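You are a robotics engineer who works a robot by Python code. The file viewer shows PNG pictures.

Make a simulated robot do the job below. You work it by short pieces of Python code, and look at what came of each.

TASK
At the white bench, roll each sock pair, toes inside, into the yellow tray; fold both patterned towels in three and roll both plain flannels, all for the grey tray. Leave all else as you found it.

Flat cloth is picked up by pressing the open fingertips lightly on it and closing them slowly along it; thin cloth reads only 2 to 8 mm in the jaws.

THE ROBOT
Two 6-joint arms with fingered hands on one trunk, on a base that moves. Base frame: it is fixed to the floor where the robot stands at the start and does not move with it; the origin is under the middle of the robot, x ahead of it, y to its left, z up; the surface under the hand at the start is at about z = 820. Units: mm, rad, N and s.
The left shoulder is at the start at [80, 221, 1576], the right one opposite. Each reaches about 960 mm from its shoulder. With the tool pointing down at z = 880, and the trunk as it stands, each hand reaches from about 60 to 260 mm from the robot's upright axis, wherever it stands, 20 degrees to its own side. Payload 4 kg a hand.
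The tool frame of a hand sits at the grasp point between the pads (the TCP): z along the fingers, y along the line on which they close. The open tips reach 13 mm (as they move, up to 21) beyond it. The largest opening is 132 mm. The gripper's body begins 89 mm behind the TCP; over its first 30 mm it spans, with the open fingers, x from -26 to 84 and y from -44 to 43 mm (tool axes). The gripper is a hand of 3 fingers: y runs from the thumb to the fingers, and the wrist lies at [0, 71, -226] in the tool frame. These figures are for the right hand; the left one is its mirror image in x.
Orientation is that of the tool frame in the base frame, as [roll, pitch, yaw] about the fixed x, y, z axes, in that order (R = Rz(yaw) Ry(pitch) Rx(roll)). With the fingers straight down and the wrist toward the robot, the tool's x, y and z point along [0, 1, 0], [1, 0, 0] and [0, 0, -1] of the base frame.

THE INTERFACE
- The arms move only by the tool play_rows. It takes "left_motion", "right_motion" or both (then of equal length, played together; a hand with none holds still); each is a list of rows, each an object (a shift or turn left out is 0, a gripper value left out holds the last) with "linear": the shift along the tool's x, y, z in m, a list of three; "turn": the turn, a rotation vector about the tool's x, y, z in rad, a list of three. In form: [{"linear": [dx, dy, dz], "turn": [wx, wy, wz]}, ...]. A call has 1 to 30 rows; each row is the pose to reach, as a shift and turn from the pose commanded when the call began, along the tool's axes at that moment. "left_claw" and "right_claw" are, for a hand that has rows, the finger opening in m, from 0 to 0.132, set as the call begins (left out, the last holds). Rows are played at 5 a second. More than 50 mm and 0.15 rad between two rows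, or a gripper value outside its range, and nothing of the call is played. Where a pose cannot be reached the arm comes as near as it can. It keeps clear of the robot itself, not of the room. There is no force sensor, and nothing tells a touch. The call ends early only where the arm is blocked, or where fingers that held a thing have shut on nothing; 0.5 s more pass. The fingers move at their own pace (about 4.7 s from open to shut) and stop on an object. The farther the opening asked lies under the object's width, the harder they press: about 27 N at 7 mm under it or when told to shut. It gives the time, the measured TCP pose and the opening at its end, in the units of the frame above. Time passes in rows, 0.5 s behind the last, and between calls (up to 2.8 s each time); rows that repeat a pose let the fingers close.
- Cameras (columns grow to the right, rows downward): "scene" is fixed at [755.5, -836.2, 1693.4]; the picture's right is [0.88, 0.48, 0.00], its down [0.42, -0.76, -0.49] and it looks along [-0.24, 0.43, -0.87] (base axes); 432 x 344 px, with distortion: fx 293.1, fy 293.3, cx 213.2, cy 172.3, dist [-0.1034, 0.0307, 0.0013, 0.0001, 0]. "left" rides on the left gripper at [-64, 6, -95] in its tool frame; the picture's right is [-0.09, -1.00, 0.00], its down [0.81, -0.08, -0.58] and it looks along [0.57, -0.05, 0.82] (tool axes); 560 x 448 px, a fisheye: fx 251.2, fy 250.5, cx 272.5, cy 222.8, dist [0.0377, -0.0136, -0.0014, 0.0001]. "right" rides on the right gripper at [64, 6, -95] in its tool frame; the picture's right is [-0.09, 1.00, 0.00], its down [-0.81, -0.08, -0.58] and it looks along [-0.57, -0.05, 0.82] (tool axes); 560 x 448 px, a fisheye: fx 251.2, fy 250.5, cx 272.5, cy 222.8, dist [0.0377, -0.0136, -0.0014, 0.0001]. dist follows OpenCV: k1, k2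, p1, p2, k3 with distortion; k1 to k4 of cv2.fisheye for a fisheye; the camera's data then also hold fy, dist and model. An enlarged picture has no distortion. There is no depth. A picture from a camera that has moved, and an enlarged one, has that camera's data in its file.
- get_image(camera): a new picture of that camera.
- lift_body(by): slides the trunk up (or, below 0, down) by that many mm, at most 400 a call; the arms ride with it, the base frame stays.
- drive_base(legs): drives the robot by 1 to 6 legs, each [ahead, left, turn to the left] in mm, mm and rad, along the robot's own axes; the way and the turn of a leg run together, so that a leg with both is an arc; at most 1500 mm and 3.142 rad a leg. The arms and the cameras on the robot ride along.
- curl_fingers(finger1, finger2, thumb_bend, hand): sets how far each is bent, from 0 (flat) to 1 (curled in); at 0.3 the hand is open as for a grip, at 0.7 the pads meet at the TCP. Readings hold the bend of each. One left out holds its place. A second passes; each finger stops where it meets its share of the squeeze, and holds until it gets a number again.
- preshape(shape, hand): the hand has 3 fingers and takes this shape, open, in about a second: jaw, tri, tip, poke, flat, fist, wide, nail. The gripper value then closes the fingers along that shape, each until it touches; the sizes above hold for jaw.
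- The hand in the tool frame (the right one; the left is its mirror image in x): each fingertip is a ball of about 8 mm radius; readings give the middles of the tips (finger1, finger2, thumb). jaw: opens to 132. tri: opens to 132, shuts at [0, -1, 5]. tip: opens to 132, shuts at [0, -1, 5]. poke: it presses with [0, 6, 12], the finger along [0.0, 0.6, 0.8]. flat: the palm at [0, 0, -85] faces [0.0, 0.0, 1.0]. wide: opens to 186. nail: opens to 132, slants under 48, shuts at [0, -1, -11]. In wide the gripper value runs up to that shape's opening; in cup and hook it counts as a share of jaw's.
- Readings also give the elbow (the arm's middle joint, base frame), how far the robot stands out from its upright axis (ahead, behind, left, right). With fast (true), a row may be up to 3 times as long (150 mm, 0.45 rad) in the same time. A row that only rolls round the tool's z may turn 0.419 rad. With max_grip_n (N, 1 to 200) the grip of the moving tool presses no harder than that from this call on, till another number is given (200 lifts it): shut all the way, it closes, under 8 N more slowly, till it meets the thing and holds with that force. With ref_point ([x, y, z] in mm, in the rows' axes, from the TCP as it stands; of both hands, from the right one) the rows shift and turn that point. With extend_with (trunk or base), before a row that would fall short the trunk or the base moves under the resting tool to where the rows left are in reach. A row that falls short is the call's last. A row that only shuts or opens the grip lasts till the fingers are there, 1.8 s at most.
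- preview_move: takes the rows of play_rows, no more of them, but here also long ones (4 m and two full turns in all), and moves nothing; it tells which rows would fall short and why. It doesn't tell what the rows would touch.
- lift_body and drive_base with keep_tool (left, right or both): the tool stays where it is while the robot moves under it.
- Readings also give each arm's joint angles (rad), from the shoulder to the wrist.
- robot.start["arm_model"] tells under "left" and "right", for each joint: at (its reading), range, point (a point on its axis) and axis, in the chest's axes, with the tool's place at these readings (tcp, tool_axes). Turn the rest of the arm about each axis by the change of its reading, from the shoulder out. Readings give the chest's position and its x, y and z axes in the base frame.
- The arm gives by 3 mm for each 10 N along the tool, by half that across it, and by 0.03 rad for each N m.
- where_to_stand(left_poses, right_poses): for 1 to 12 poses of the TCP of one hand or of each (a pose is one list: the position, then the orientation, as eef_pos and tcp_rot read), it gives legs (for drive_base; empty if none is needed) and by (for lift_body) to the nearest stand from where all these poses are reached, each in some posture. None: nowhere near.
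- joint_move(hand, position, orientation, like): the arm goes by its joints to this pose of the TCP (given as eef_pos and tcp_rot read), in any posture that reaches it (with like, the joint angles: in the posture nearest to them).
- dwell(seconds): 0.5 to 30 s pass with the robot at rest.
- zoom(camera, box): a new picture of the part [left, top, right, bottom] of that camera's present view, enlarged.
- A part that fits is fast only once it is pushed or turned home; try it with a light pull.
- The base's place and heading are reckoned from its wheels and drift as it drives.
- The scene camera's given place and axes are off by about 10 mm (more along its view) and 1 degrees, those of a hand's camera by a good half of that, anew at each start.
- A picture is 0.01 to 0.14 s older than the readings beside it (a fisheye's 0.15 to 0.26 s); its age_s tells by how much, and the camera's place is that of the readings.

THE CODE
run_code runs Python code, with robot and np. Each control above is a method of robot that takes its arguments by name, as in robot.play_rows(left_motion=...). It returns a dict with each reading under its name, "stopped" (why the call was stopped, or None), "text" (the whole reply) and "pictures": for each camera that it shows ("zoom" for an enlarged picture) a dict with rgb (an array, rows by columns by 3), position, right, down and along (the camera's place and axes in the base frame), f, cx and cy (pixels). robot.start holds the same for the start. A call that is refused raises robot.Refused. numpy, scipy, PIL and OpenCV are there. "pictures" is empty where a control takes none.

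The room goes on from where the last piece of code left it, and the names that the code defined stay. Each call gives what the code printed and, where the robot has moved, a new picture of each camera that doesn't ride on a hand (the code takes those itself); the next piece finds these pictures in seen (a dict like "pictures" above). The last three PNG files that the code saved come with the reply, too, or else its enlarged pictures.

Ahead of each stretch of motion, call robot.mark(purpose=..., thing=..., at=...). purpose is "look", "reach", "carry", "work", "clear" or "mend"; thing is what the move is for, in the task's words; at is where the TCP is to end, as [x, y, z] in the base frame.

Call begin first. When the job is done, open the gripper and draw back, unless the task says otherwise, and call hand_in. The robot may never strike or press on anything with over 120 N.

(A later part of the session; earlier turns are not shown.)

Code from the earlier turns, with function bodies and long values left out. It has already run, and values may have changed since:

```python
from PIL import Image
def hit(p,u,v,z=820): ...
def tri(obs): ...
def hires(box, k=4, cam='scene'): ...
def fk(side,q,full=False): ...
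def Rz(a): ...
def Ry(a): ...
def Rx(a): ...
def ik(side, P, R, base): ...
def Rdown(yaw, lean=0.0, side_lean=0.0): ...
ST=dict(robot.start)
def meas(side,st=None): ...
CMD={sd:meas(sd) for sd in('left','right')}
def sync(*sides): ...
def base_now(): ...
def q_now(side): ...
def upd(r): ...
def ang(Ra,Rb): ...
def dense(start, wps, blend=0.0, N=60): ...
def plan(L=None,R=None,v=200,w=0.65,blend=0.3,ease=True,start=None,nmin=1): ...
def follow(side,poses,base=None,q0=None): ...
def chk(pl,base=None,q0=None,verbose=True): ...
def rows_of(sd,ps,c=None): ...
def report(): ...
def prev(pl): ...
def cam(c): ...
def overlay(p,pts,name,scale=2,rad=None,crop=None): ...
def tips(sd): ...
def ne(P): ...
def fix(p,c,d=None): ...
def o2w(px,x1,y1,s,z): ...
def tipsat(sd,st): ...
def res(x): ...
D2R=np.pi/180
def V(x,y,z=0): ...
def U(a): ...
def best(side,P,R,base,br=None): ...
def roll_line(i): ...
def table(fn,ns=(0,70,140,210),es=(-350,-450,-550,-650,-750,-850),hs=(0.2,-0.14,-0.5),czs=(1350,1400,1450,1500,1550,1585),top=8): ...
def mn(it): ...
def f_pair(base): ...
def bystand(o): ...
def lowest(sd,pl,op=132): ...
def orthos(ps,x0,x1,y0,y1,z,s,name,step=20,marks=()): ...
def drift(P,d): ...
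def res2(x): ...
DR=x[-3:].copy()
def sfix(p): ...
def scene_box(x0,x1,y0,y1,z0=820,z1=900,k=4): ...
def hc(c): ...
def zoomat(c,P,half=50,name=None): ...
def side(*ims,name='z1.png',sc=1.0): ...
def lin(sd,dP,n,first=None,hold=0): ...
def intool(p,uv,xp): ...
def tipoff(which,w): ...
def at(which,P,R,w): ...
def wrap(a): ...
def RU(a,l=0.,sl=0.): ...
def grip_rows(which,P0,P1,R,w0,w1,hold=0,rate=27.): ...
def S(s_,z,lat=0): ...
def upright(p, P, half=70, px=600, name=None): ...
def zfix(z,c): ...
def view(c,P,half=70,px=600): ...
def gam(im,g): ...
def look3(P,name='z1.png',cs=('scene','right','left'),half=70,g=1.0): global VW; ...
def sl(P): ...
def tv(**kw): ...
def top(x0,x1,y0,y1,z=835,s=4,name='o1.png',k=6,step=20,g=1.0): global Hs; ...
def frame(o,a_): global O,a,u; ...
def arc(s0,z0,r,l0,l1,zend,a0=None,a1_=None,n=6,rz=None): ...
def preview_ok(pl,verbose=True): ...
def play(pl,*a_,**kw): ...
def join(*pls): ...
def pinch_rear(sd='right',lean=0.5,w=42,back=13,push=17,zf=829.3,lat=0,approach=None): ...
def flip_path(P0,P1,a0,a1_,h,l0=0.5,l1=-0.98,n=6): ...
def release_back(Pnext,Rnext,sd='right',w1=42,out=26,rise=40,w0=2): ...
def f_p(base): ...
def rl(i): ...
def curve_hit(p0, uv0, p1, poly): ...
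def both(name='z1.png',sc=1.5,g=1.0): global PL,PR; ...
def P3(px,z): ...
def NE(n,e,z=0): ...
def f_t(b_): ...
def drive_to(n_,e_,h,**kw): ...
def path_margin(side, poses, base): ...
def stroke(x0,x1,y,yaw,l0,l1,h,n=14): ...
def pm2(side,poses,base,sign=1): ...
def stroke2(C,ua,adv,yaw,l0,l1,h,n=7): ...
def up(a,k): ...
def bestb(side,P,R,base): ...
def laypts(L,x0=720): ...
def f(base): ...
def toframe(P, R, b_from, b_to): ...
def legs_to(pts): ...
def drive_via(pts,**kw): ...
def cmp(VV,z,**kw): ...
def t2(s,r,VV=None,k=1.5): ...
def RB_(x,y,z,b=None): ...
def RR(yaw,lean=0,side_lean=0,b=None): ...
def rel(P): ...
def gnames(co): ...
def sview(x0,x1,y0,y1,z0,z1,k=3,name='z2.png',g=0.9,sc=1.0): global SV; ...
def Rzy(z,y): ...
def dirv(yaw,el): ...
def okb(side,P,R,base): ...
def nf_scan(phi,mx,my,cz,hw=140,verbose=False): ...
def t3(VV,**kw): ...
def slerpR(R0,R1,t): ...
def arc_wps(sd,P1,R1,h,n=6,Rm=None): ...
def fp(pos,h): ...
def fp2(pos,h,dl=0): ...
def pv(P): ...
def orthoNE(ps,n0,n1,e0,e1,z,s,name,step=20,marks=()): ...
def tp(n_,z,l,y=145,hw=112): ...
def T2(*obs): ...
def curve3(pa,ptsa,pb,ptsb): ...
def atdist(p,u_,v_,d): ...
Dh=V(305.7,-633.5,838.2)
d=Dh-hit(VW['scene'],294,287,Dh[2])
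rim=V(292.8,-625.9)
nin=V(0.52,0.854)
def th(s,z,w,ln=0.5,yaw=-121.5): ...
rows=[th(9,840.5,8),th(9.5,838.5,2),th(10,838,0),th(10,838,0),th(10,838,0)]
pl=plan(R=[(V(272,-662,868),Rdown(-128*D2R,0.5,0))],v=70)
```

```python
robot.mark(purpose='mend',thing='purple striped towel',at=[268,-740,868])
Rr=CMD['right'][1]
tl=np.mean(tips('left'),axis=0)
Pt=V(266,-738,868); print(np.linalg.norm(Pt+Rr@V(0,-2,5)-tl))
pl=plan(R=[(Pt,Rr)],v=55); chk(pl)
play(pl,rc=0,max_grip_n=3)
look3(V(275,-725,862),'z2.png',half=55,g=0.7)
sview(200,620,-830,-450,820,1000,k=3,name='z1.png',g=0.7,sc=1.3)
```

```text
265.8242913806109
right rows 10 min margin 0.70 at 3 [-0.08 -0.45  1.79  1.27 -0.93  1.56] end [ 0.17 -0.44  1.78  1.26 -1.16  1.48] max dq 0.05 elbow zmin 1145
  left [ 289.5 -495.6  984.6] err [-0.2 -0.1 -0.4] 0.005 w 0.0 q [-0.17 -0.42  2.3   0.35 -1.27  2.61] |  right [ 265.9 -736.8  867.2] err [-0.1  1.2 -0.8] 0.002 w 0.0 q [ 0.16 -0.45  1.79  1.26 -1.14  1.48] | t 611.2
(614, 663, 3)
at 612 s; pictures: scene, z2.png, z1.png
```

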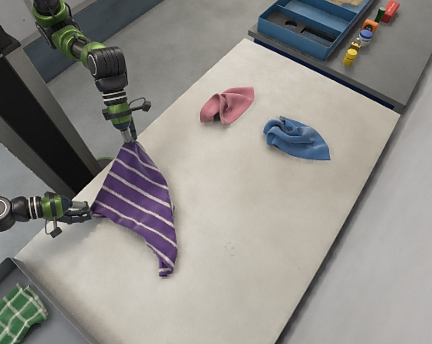

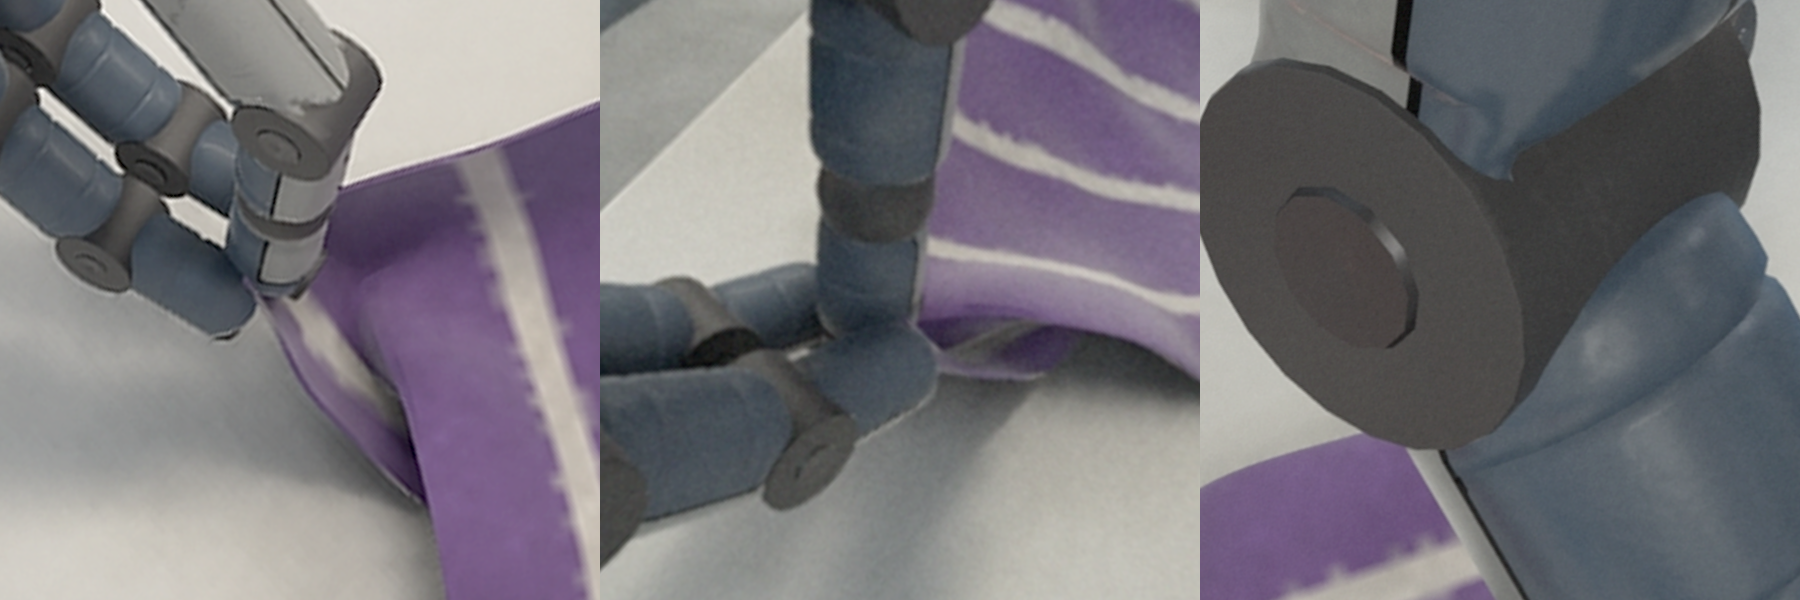

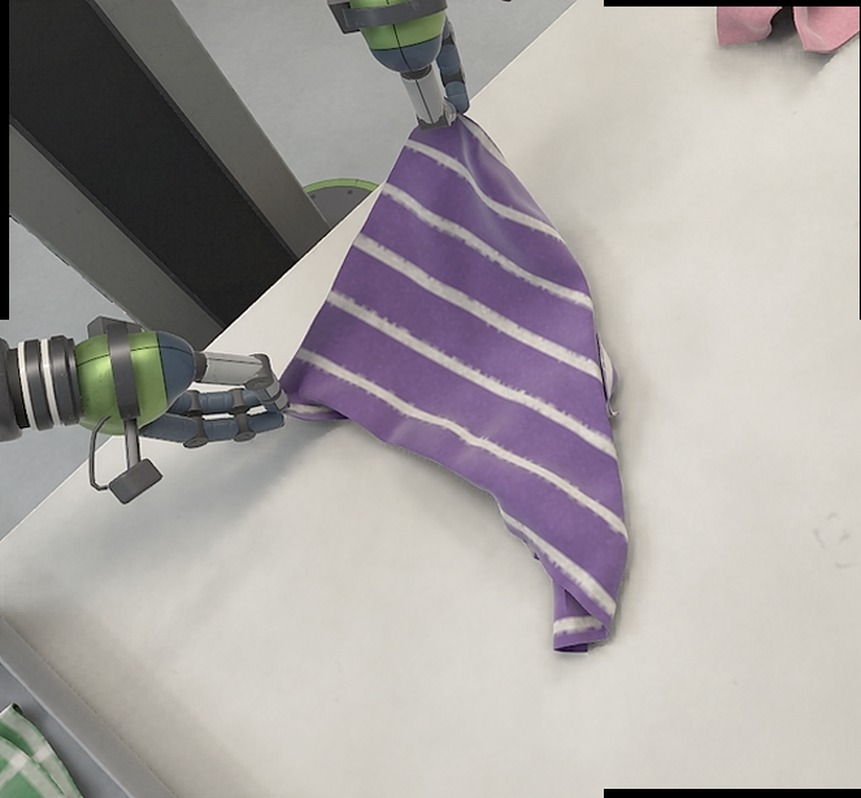

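```python
play({'right':[CMD['right']]*2},rc=0,max_grip_n=200)
def hold2(x,z,yaw,ln,hw=135,yc=10,yawR=None,lnR=None):
    return at('c',RB_(x,yc+hw,z),RR(yaw,ln),0), at('c',RB_(x,yc-hw,z),RR(-(yawR or yaw),ln if lnR is None else lnR),0)
W=[hold2(400,1010,142,0.12,hw=128,yawR=130,lnR=0.3),hold2(510,1150,143,0.4,hw=133,yawR=140),hold2(640,1305,143,0.65)]
robot.mark(purpose='work',thing='purple striped towel',at=[float(x) for x in W[-1][0][0]])
pl=plan(L=[w[0] for w in W],R=[w[1] for w in W],v=170); chk(pl)
sp=[np.linalg.norm((a_[0]+a_[1]@V(0,0,5))-(b_[0]+b_[1]@V(0,0,5))) for a_,b_ in zip(pl['left'],pl['right'])]; print(np.round(sp))
print(preview_ok(pl))
```

```text
left [ 289.4 -495.5  984.7] err [-0.3 -0.  -0.3] 0.005 w 0.0 q [-0.17 -0.42  2.3   0.35 -1.27  2.61] |  right [ 266.4 -738.   867.2] err [ 0.4  0.  -0.8] 0.004 w 0.0 q [ 0.16 -0.45  1.79  1.26 -1.14  1.48] | t 614.2
left rows 19 min margin 0.22 at 9 [ 0.03 -0.09  2.34  0.58 -1.38  2.62] end [ 0.11  0.44  2.13  0.75 -1.37  2.76] max dq 0.07 elbow zmin 1124
right rows 19 min margin 0.22 at 18 [ 0.05  0.44  2.14  0.69 -1.35  2.78] end [ 0.05  0.44  2.14  0.69 -1.35  2.78] max dq 0.17 elbow zmin 1124
[267. 263. 258. 255. 254. 256. 258. 260. 261. 263. 265. 266. 267. 268. 268. 269. 269. 270. 270.]
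True
at 614 s; pictures: scene
```

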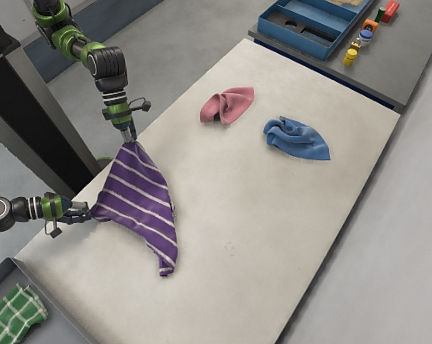

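```python
play(pl)
sview(350,720,-850,-450,820,1320,k=2,name='z1.png',g=0.7,sc=1.3)
both('z2.png',0.75)
```

```text
left [ 577.  -523.3 1308.1] err [ 0.8 -0.2 -0.9] 0.004 w 0.0 q [ 0.11  0.44  2.15  0.75 -1.38  2.76] |  right [ 538.5 -793.3 1307.9] err [-0.3  0.9 -1.1] 0.006 w 0.0 q [ 0.05  0.43  2.17  0.68 -1.36  2.8 ] | t 620.4
(638, 636, 3)
at 622 s; pictures: scene, z1.png, z2.png
```

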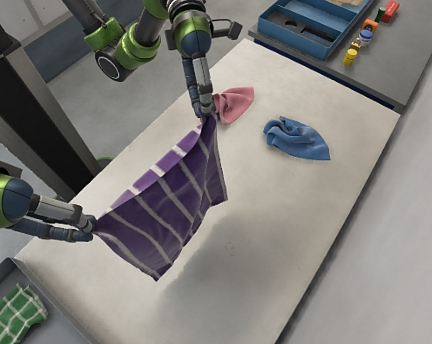

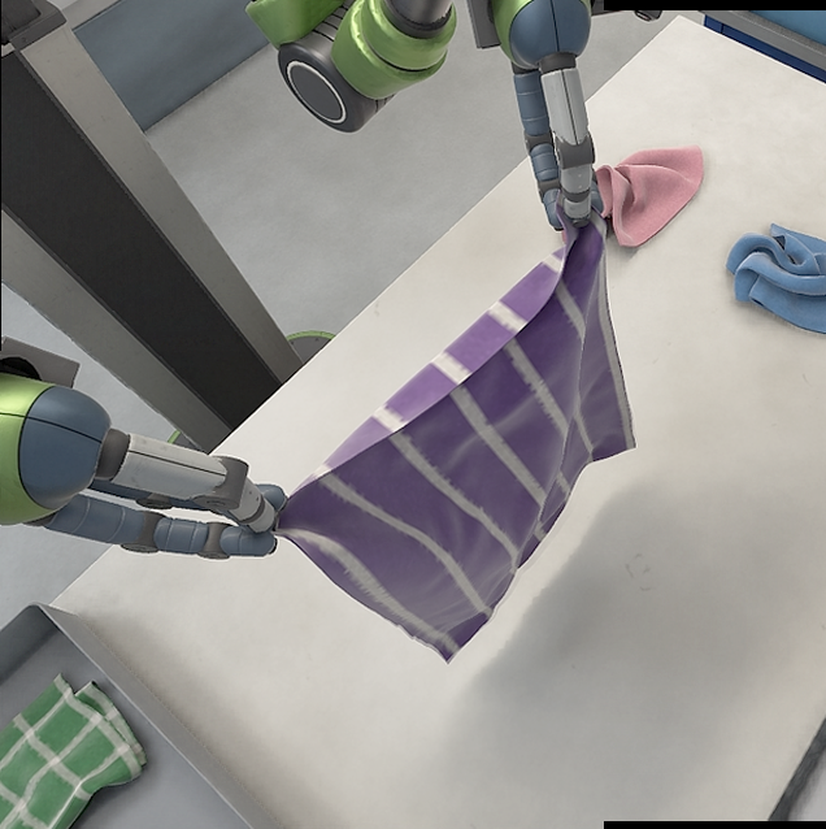

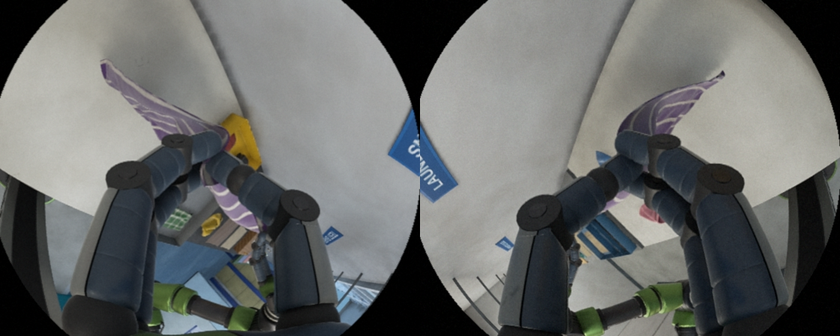

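```python
sview(500,640,-850,-480,840,1000,k=3,name='z3.png',g=0.7,sc=1.5)
Pl_=hit(SV,0,0,870)
look3(RB_(650,160,880),'z1.png',cs=('scene','left'),half=70,g=0.7); VL=VW
look3(RB_(650,-150,880),'z2.png',cs=('scene','right'),half=70,g=0.7); VR=VW
```

```text
(486, 453, 3)
at 623 s; pictures: z3.png, z1.png, z2.png
```

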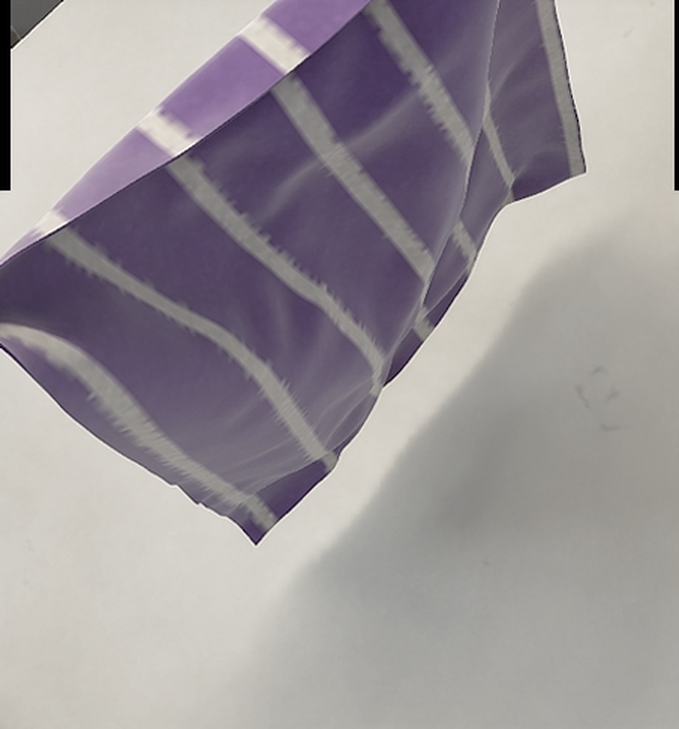

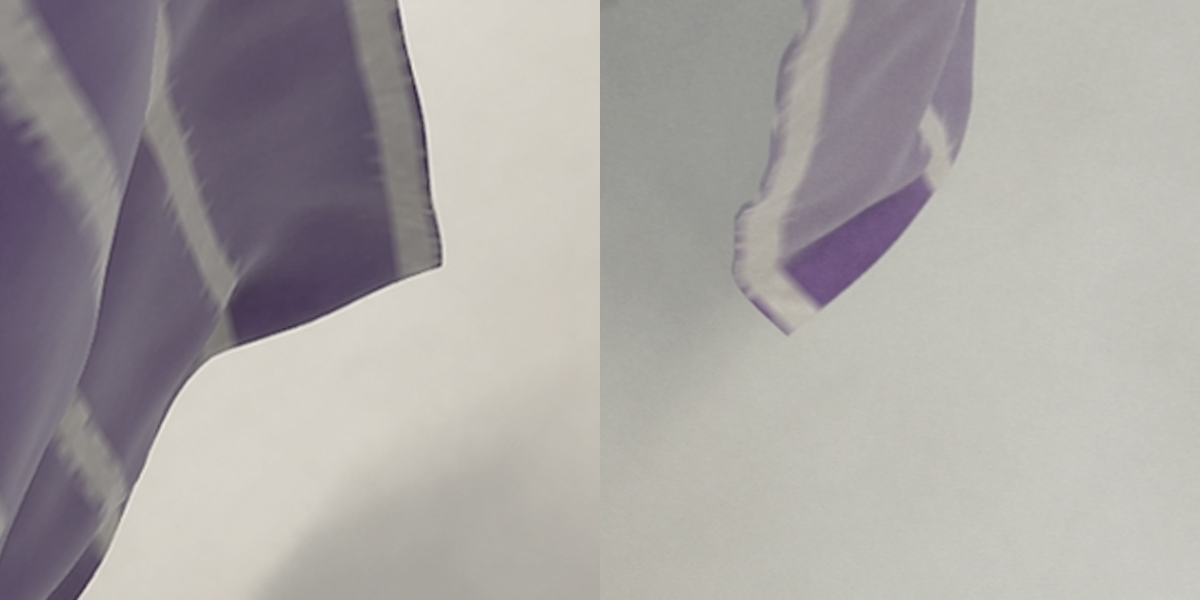

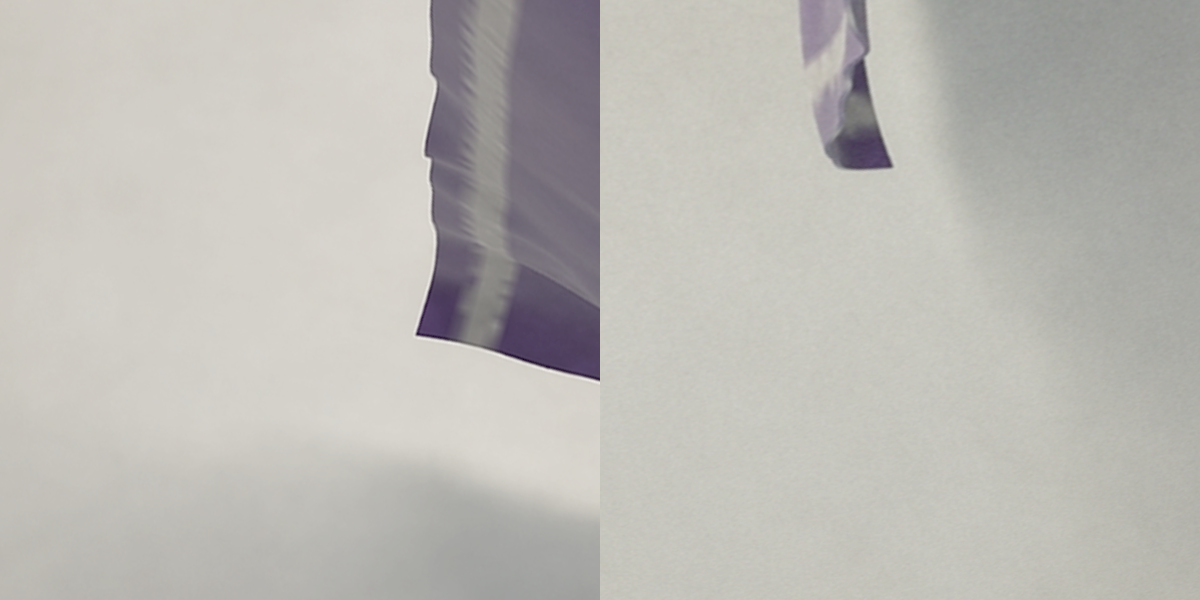

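```python
B_,e1=t3(VL,scene=(442,265),left=(788,335)); E_,e2=t3(VR,scene=(417,334),right=(892,167))
print(rel(B_).round(),e1,rel(E_).round(),e2,np.linalg.norm(B_-E_))
print(rel(np.mean(tips('left'),0)).round(),rel(np.mean(tips('right'),0)).round())
```

```text
[673. 179. 896.] [2.8 2.8] [ 658. -122.  893.] [0.2 0.2] 301.74152846434646
[ 641.  145. 1304.] [ 639. -125. 1304.]
at 623 s; pictures: none, as the robot has not moved
```

```python
hw=138
W=[hold2(636,1268,143,0.62,hw=137),hold2(598,1222,144,0.55,hw=hw),hold2(492,1105,147,0.35,hw=hw),hold2(372,978,150,0.05,hw=hw)]
robot.mark(purpose='work',thing='purple striped towel',at=[float(x) for x in W[-1][0][0]])
pl=plan(L=[w[0] for w in W],R=[w[1] for w in W],v=140); chk(pl)
play(pl)
sview(230,680,-860,-440,820,990,k=3,name='z1.png',g=0.7,sc=1.2)
nb0=ne(V(*ST['robot x, y, heading'][:2])); print(nb0)
orthoNE([SV],300,760,-790,-350,821,2,'z2.png')
```

```text
left rows 18 min margin 0.23 at 11 [-0.   -0.2   2.33  0.48 -1.28  2.65] end [-0.13 -0.41  2.28  0.29 -1.17  2.73] max dq 0.06 elbow zmin 1124
right rows 18 min margin 0.16 at 17 [-0.24 -0.4   2.27  0.21 -1.15  2.84] end [-0.24 -0.4   2.27  0.21 -1.15  2.84] max dq 0.06 elbow zmin 1124
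  left [ 313.1 -485.1  982.8] err [ 0.1  0.3 -0.2] 0.005 w 0.0 q [-0.13 -0.4   2.27  0.3  -1.18  2.72] |  right [ 274.5 -758.5  982. ] err [-0.8  0.6 -1. ] 0.003 w 0.0 q [-0.24 -0.4   2.27  0.21 -1.14  2.85] | t 627.1
(674, 728, 3)
[   6. -586.]
at 627 s; pictures: scene, z1.png, z2.png
```

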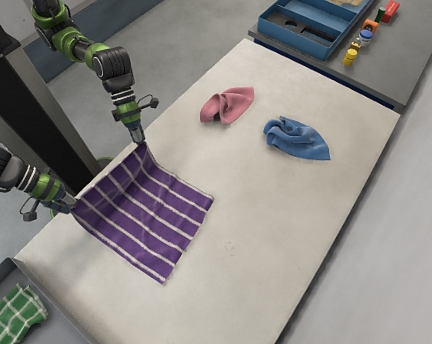

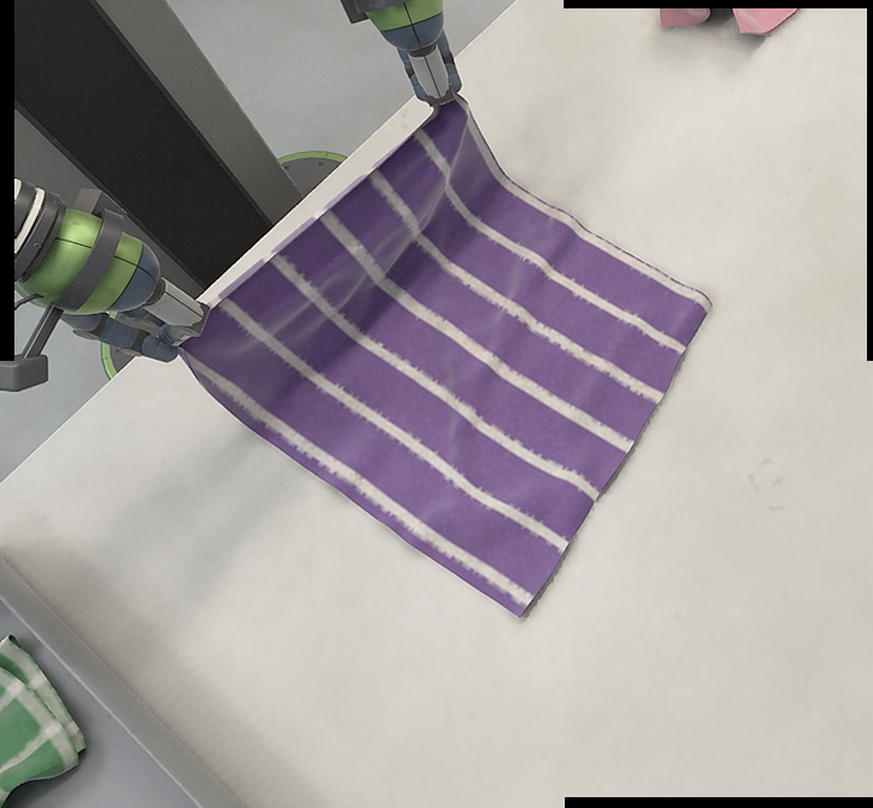

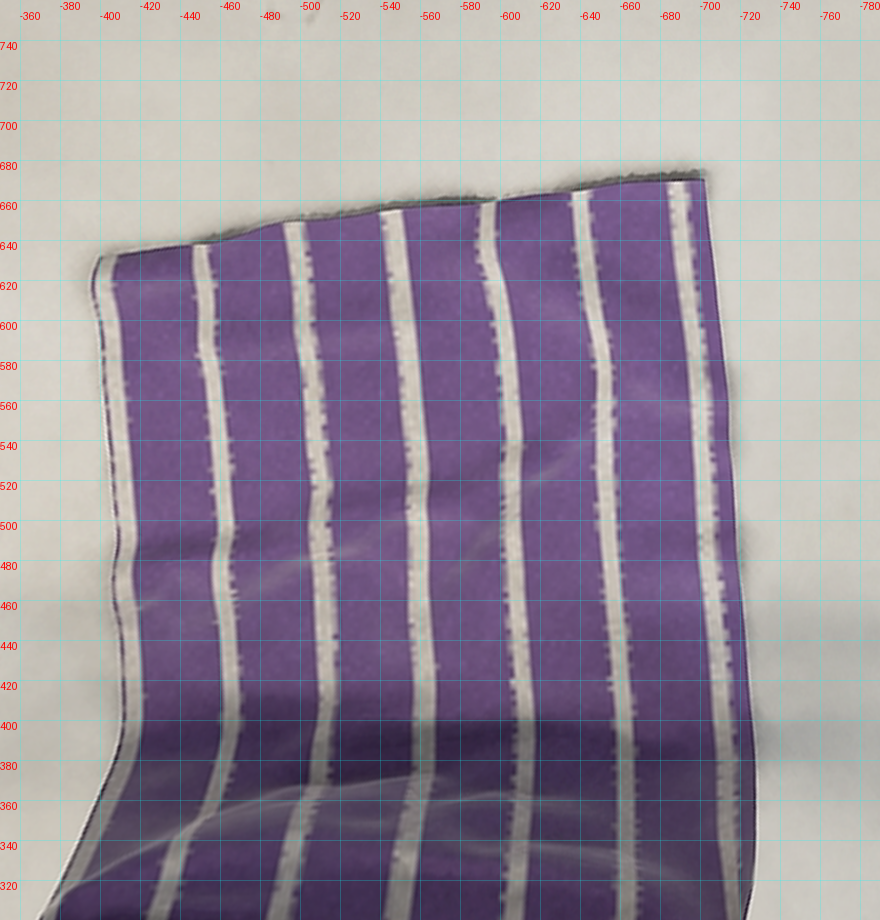

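```python
look3(NE(640,-400,830),'z1.png',cs=('scene','left'),half=50,g=0.7); VL=VW
look3(NE(668,-700,825),'z2.png',cs=('scene','right'),half=50,g=0.7); VR=VW
```

```text
at 627 s; pictures: z1.png, z2.png
```

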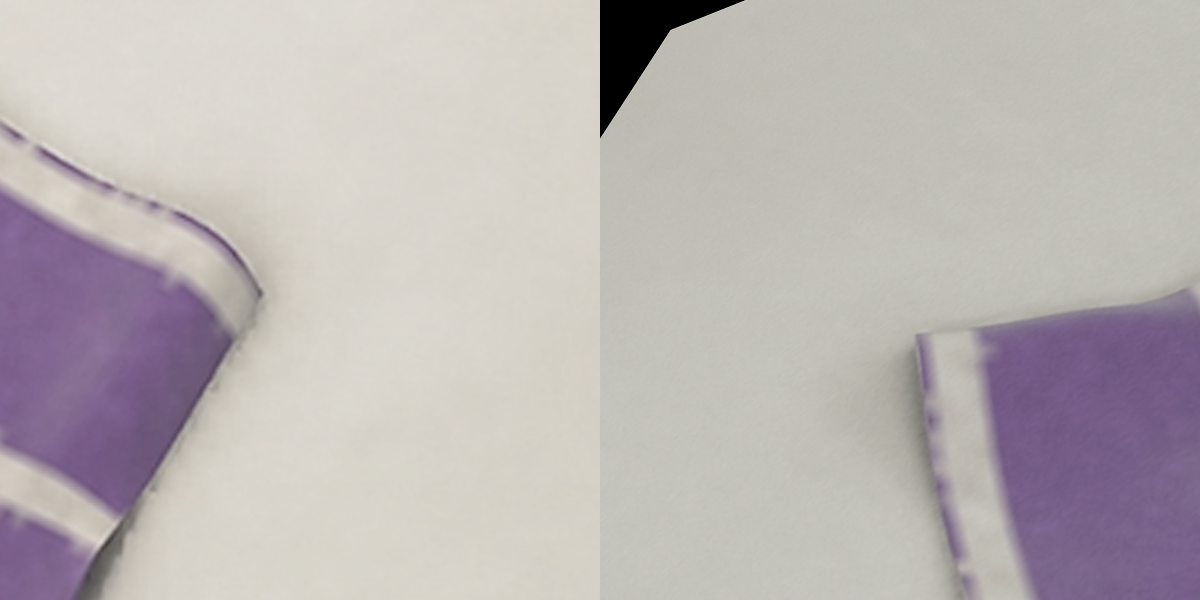

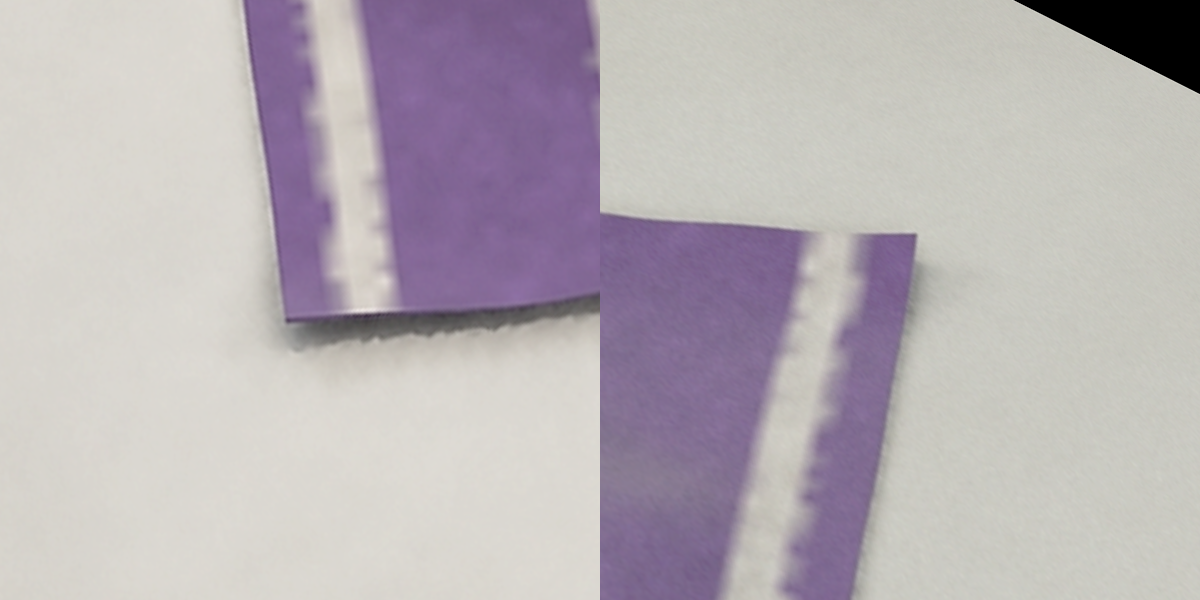

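```python
for VV,kw in ((VR,dict(scene=(287,321),right=(916,234))),(VL,dict(scene=(262,293),left=(917,335)))):
    X,e_=t3(VV,**kw); print(ne(X),X[2],e_)
    for z in (822,829):
        print('   ',z,[ne(hit(VV[c],uv[0]%600,uv[1],z)) for c,uv in kw.items()])
print(ne(np.mean(tips('left'),0)),ne(np.mean(tips('right'),0)))
```

```text
[ 674. -702.] 834.9 [0.4 0.4]
    822 [array([ 671., -702.]), array([ 689., -698.])]
    829 [array([ 673., -702.]), array([ 681., -700.])]
[ 634. -402.] 827.9 [0.1 0.1]
    822 [array([ 632., -400.]), array([ 639., -403.])]
    829 [array([ 634., -402.]), array([ 633., -402.])]
[ 378. -437.] [ 377. -713.]
at 627 s; pictures: none, as the robot has not moved
```

```python
HB=-0.14
def hp(n_,e_,z,yaw,ln,w=0,which='c'): return at(which,NE(n_,e_,z),Rdown(yaw*D2R+HB,ln),w)
Lw=[hp(405,-432,927,151,-0.12),hp(443,-427,875,152,-0.32),hp(479,-425,845,153,-0.45)]
Rw=[hp(420,-707,927,-149,-0.12),hp(473,-702,875,-147,-0.32),hp(519,-699,845,-146,-0.45)]
robot.mark(purpose='work',thing='purple striped towel',at=[float(x) for x in Lw[-1][0]])
pl=plan(L=Lw,R=Rw,v=110); chk(pl)
print(np.round([np.linalg.norm((a_[0]+a_[1]@V(0,0,5))-(b_[0]+b_[1]@V(0,0,5))) for a_,b_ in zip(pl['left'],pl['right'])]))
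play(pl)
sview(230,680,-860,-440,820,900,k=3,name='z1.png',g=0.7,sc=1.2)
orthoNE([SV],300,720,-790,-350,824,2,'z2.png')
```

```text
left rows 12 min margin 0.17 at 11 [-0.17  0.16  1.37  0.08 -1.29  2.83] end [-0.17  0.16  1.37  0.08 -1.29  2.83] max dq 0.11 elbow zmin 1124
right rows 12 min margin 0.15 at 3 [-0.25 -0.21  2.03  0.17 -1.23  2.85] end [-0.27  0.3   1.17  0.08 -1.24  2.8 ] max dq 0.14 elbow zmin 1124
[276. 276. 276. 275. 276. 276. 276. 277. 277. 277. 277. 277.]
  left [ 417.  -489.4  849.3] err [ 0.  -0.6 -0.2] 0.005 w 0.0 q [-0.18  0.15  1.38  0.08 -1.29  2.83] |  right [ 417.9 -762.9  848.8] err [-0.7  0.6 -0.7] 0.002 w 0.0 q [-0.27  0.28  1.2   0.08 -1.24  2.81] | t 630.3
(616, 663, 3)
at 630 s; pictures: scene, z1.png, z2.png
```

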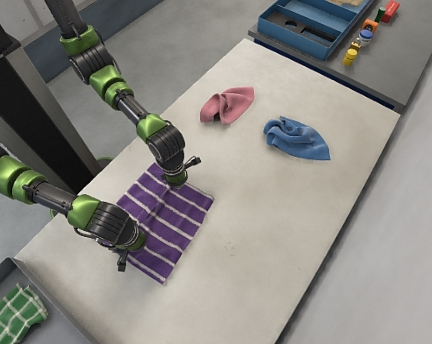

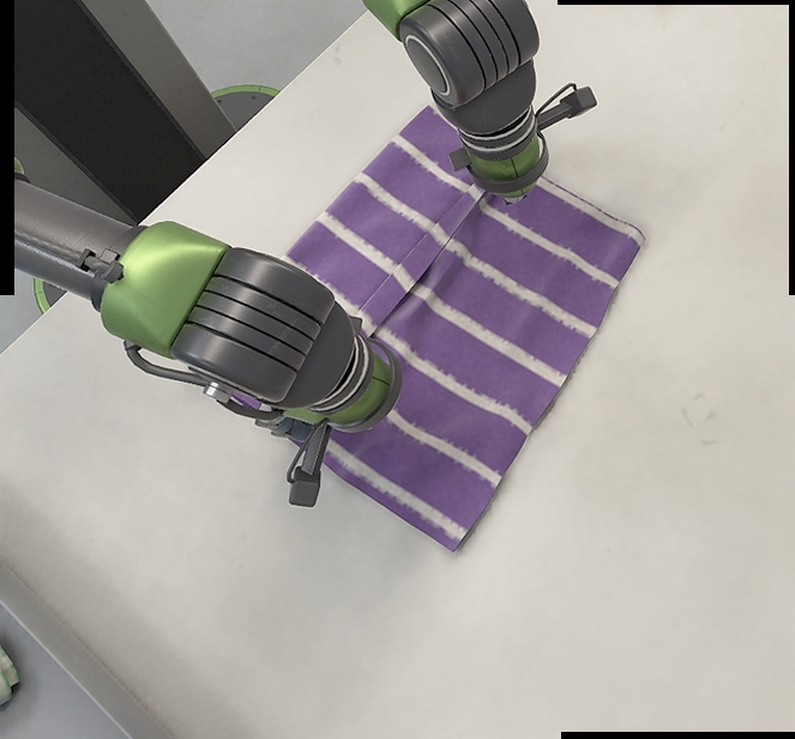

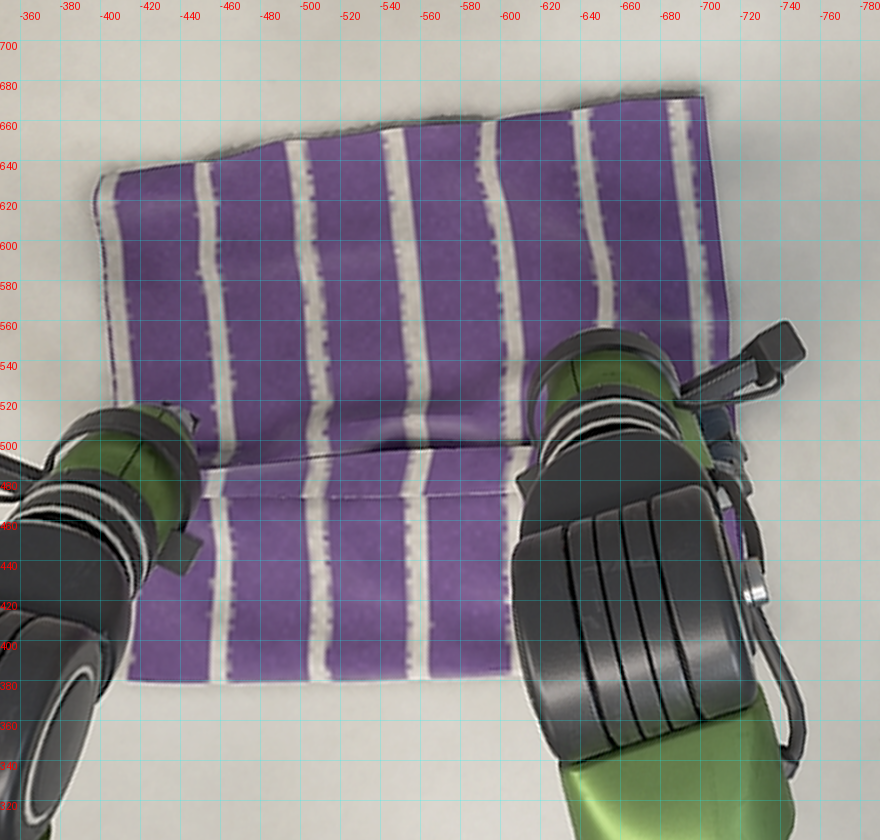

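```python
look3(NE(490,-555,835),'z1.png',half=110,g=0.7)
both('z2.png',0.75)
```

```text
at 630 s; pictures: z1.png, z2.png
```

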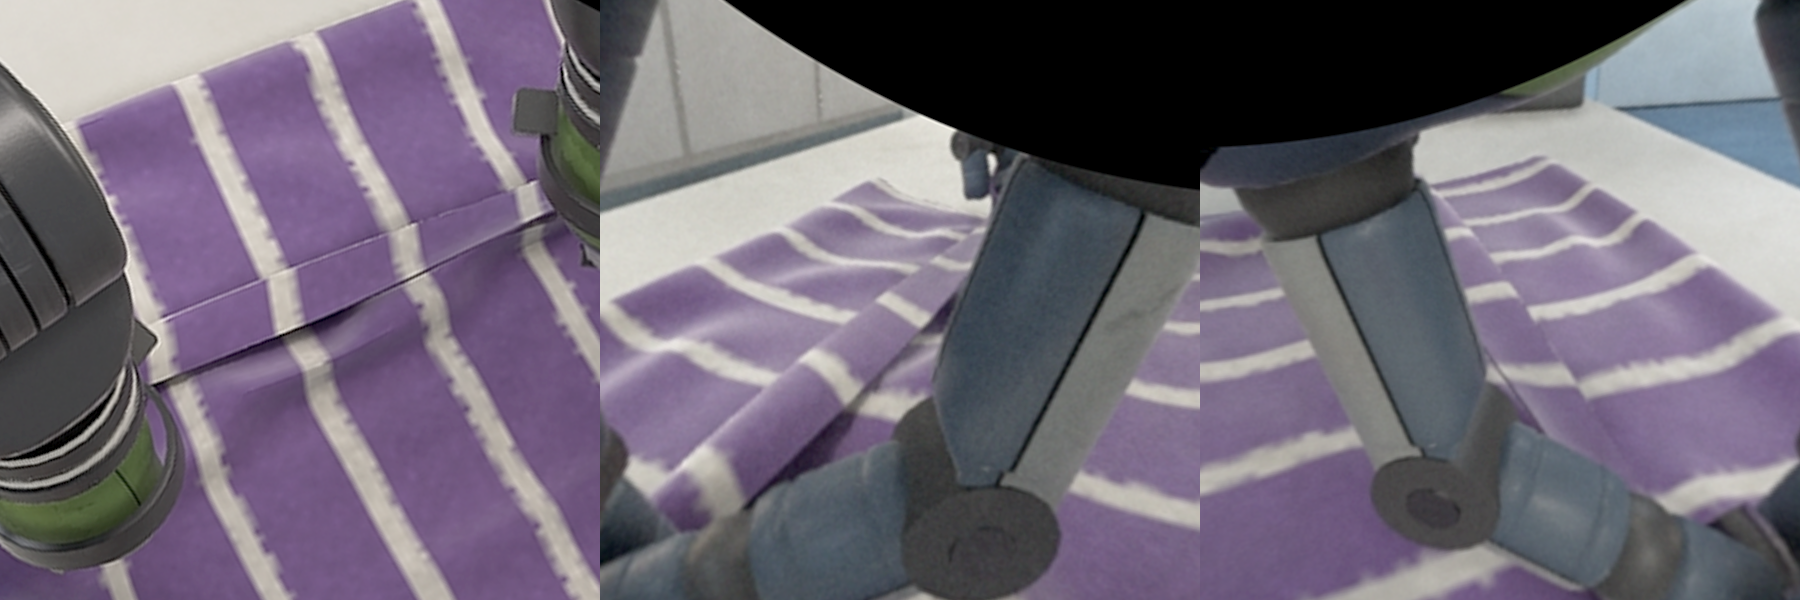

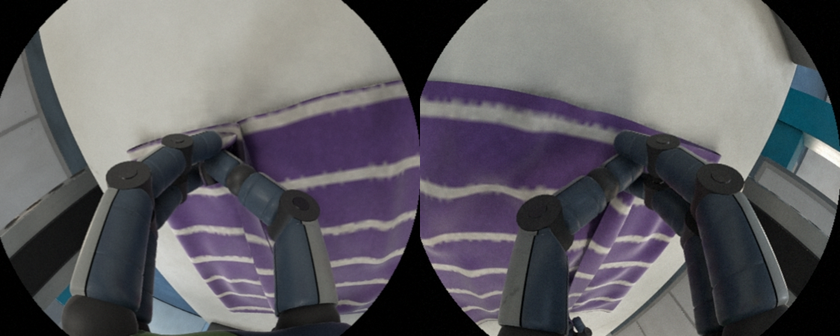

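```python
Lw=[hp(501,-426,841,151,-0.5)]; Rw=[hp(523,-701,841,-148,-0.5)]
pl=plan(L=Lw,R=Rw,v=50); chk(pl); play(pl)
robot.mark(purpose='clear',thing='purple striped towel',at=[float(x) for x in NE(540,-426,880)])
Lr=[hp(502,-426,843,151,-0.5),hp(504,-426,846,151,-0.5),hp(507,-426,849,151,-0.5),hp(513,-426,853,151,-0.48),hp(522,-425,860,151,-0.42),hp(536,-424,871,151,-0.34),hp(552,-423,884,151,-0.25),hp(563,-422,892,151,-0.18),hp(567,-422,895,151,-0.15)]
Rr_=[hp(524,-701,843,-148,-0.5),hp(526,-701,846,-148,-0.5),hp(529,-701,849,-148,-0.5),hp(535,-700,853,-148,-0.48),hp(544,-699,860,-148,-0.42),hp(558,-697,871,-148,-0.34),hp(574,-694,884,-148,-0.25),hp(585,-692,892,-148,-0.18),hp(589,-691,895,-148,-0.15)]
pl={'left':Lr,'right':Rr_}; chk(pl); play(pl,lc=30,rc=30)
sview(230,680,-860,-440,820,900,k=3,name='z1.png',g=0.7,sc=1.2)
both('z3.png',0.75)
orthoNE([SV],300,720,-790,-350,824,2,'z2.png')
```

```text
left rows 5 min margin 0.17 at 0 [-0.18  0.16  1.37  0.07 -1.29  2.83] end [-0.18  0.25  1.23  0.07 -1.29  2.8 ] max dq 0.05 elbow zmin 1137
right rows 5 min margin 0.16 at 4 [-0.27  0.35  1.09  0.06 -1.24  2.84] end [-0.27  0.35  1.09  0.06 -1.24  2.84] max dq 0.03 elbow zmin 1154
  left [ 439.  -493.3  845.2] err [ 0.2 -0.2 -0.2] 0.002 w 0.0 q [-0.18  0.25  1.23  0.07 -1.29  2.8 ] |  right [ 422.4 -765.   844.3] err [-0.1  1.  -1.1] 0.005 w 0.0 q [-0.27  0.33  1.11  0.06 -1.24  2.85] | t 631.9
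left rows 9 min margin 0.20 at 0 [-0.18  0.25  1.23  0.07 -1.3   2.8 ] end [-0.09  0.19  1.47  0.24 -1.16  2.68] max dq 0.06 elbow zmin 1140
right rows 9 min margin 0.16 at 0 [-0.27  0.35  1.09  0.06 -1.25  2.84] end [-0.2   0.28  1.35  0.2  -1.12  2.75] max dq 0.07 elbow zmin 1151
  left [ 503.8 -497.5  900.2] err [ 0.4 -0.2  0.3] 0.001 w 30.5 q [-0.09  0.19  1.48  0.24 -1.17  2.68] |  right [ 487.7 -765.3  898.7] err [-0.1  0.7 -1.2] 0.002 w 30.7 q [-0.2   0.27  1.36  0.19 -1.12  2.76] | t 634.2
(616, 663, 3)
at 634 s; pictures: scene, z1.png, z3.png, z2.png
```

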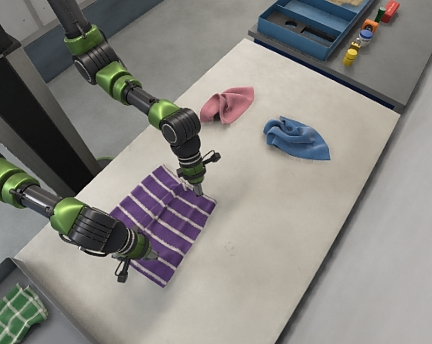

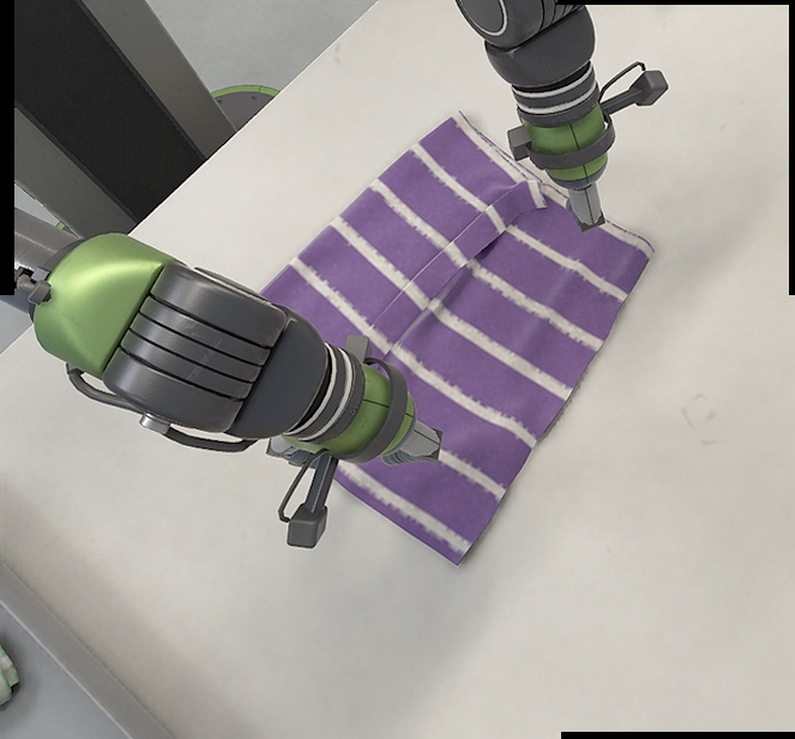

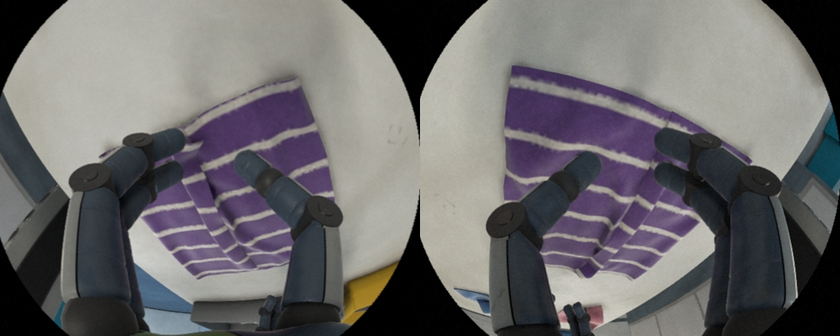

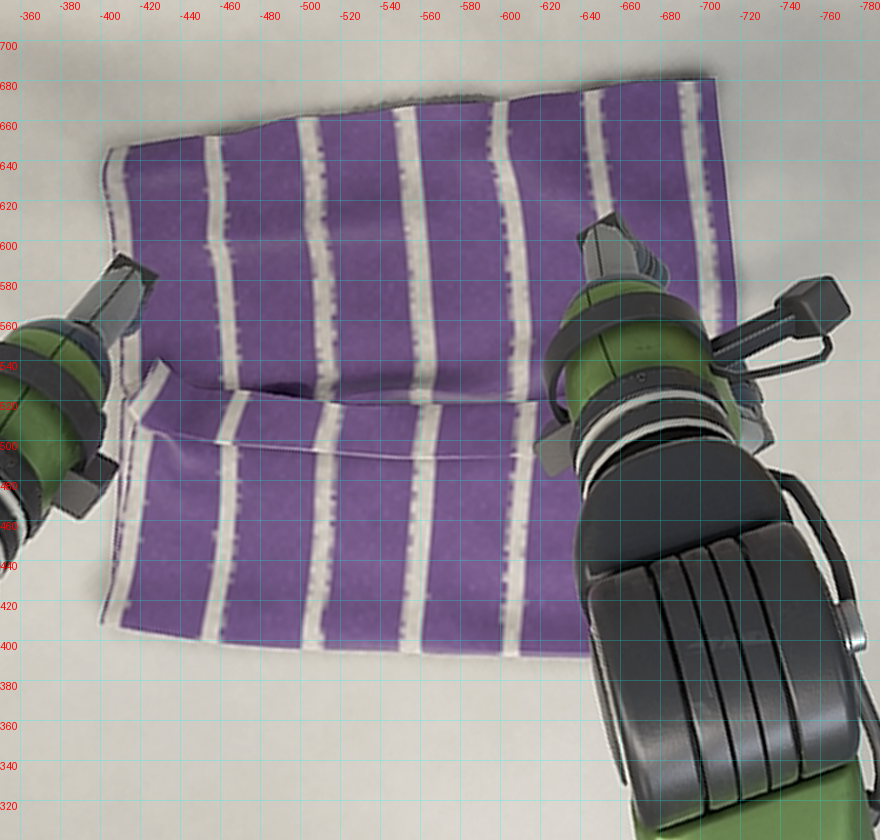

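```python
zl=zfix(zoomat('left',NE(500,-440,828),110),'left'); Image.fromarray(up(gam(zl['rgb'],0.7),1.6)).save('z1.png')
zr=zfix(zoomat('right',NE(500,-680,828),110),'right'); Image.fromarray(up(gam(zr['rgb'],0.7),1.6)).save('z2.png')
look3(NE(515,-440,830),'z3.png',cs=('scene','right'),half=60,g=0.7)
```

```text
at 634 s; pictures: z1.png, z2.png, z3.png
```

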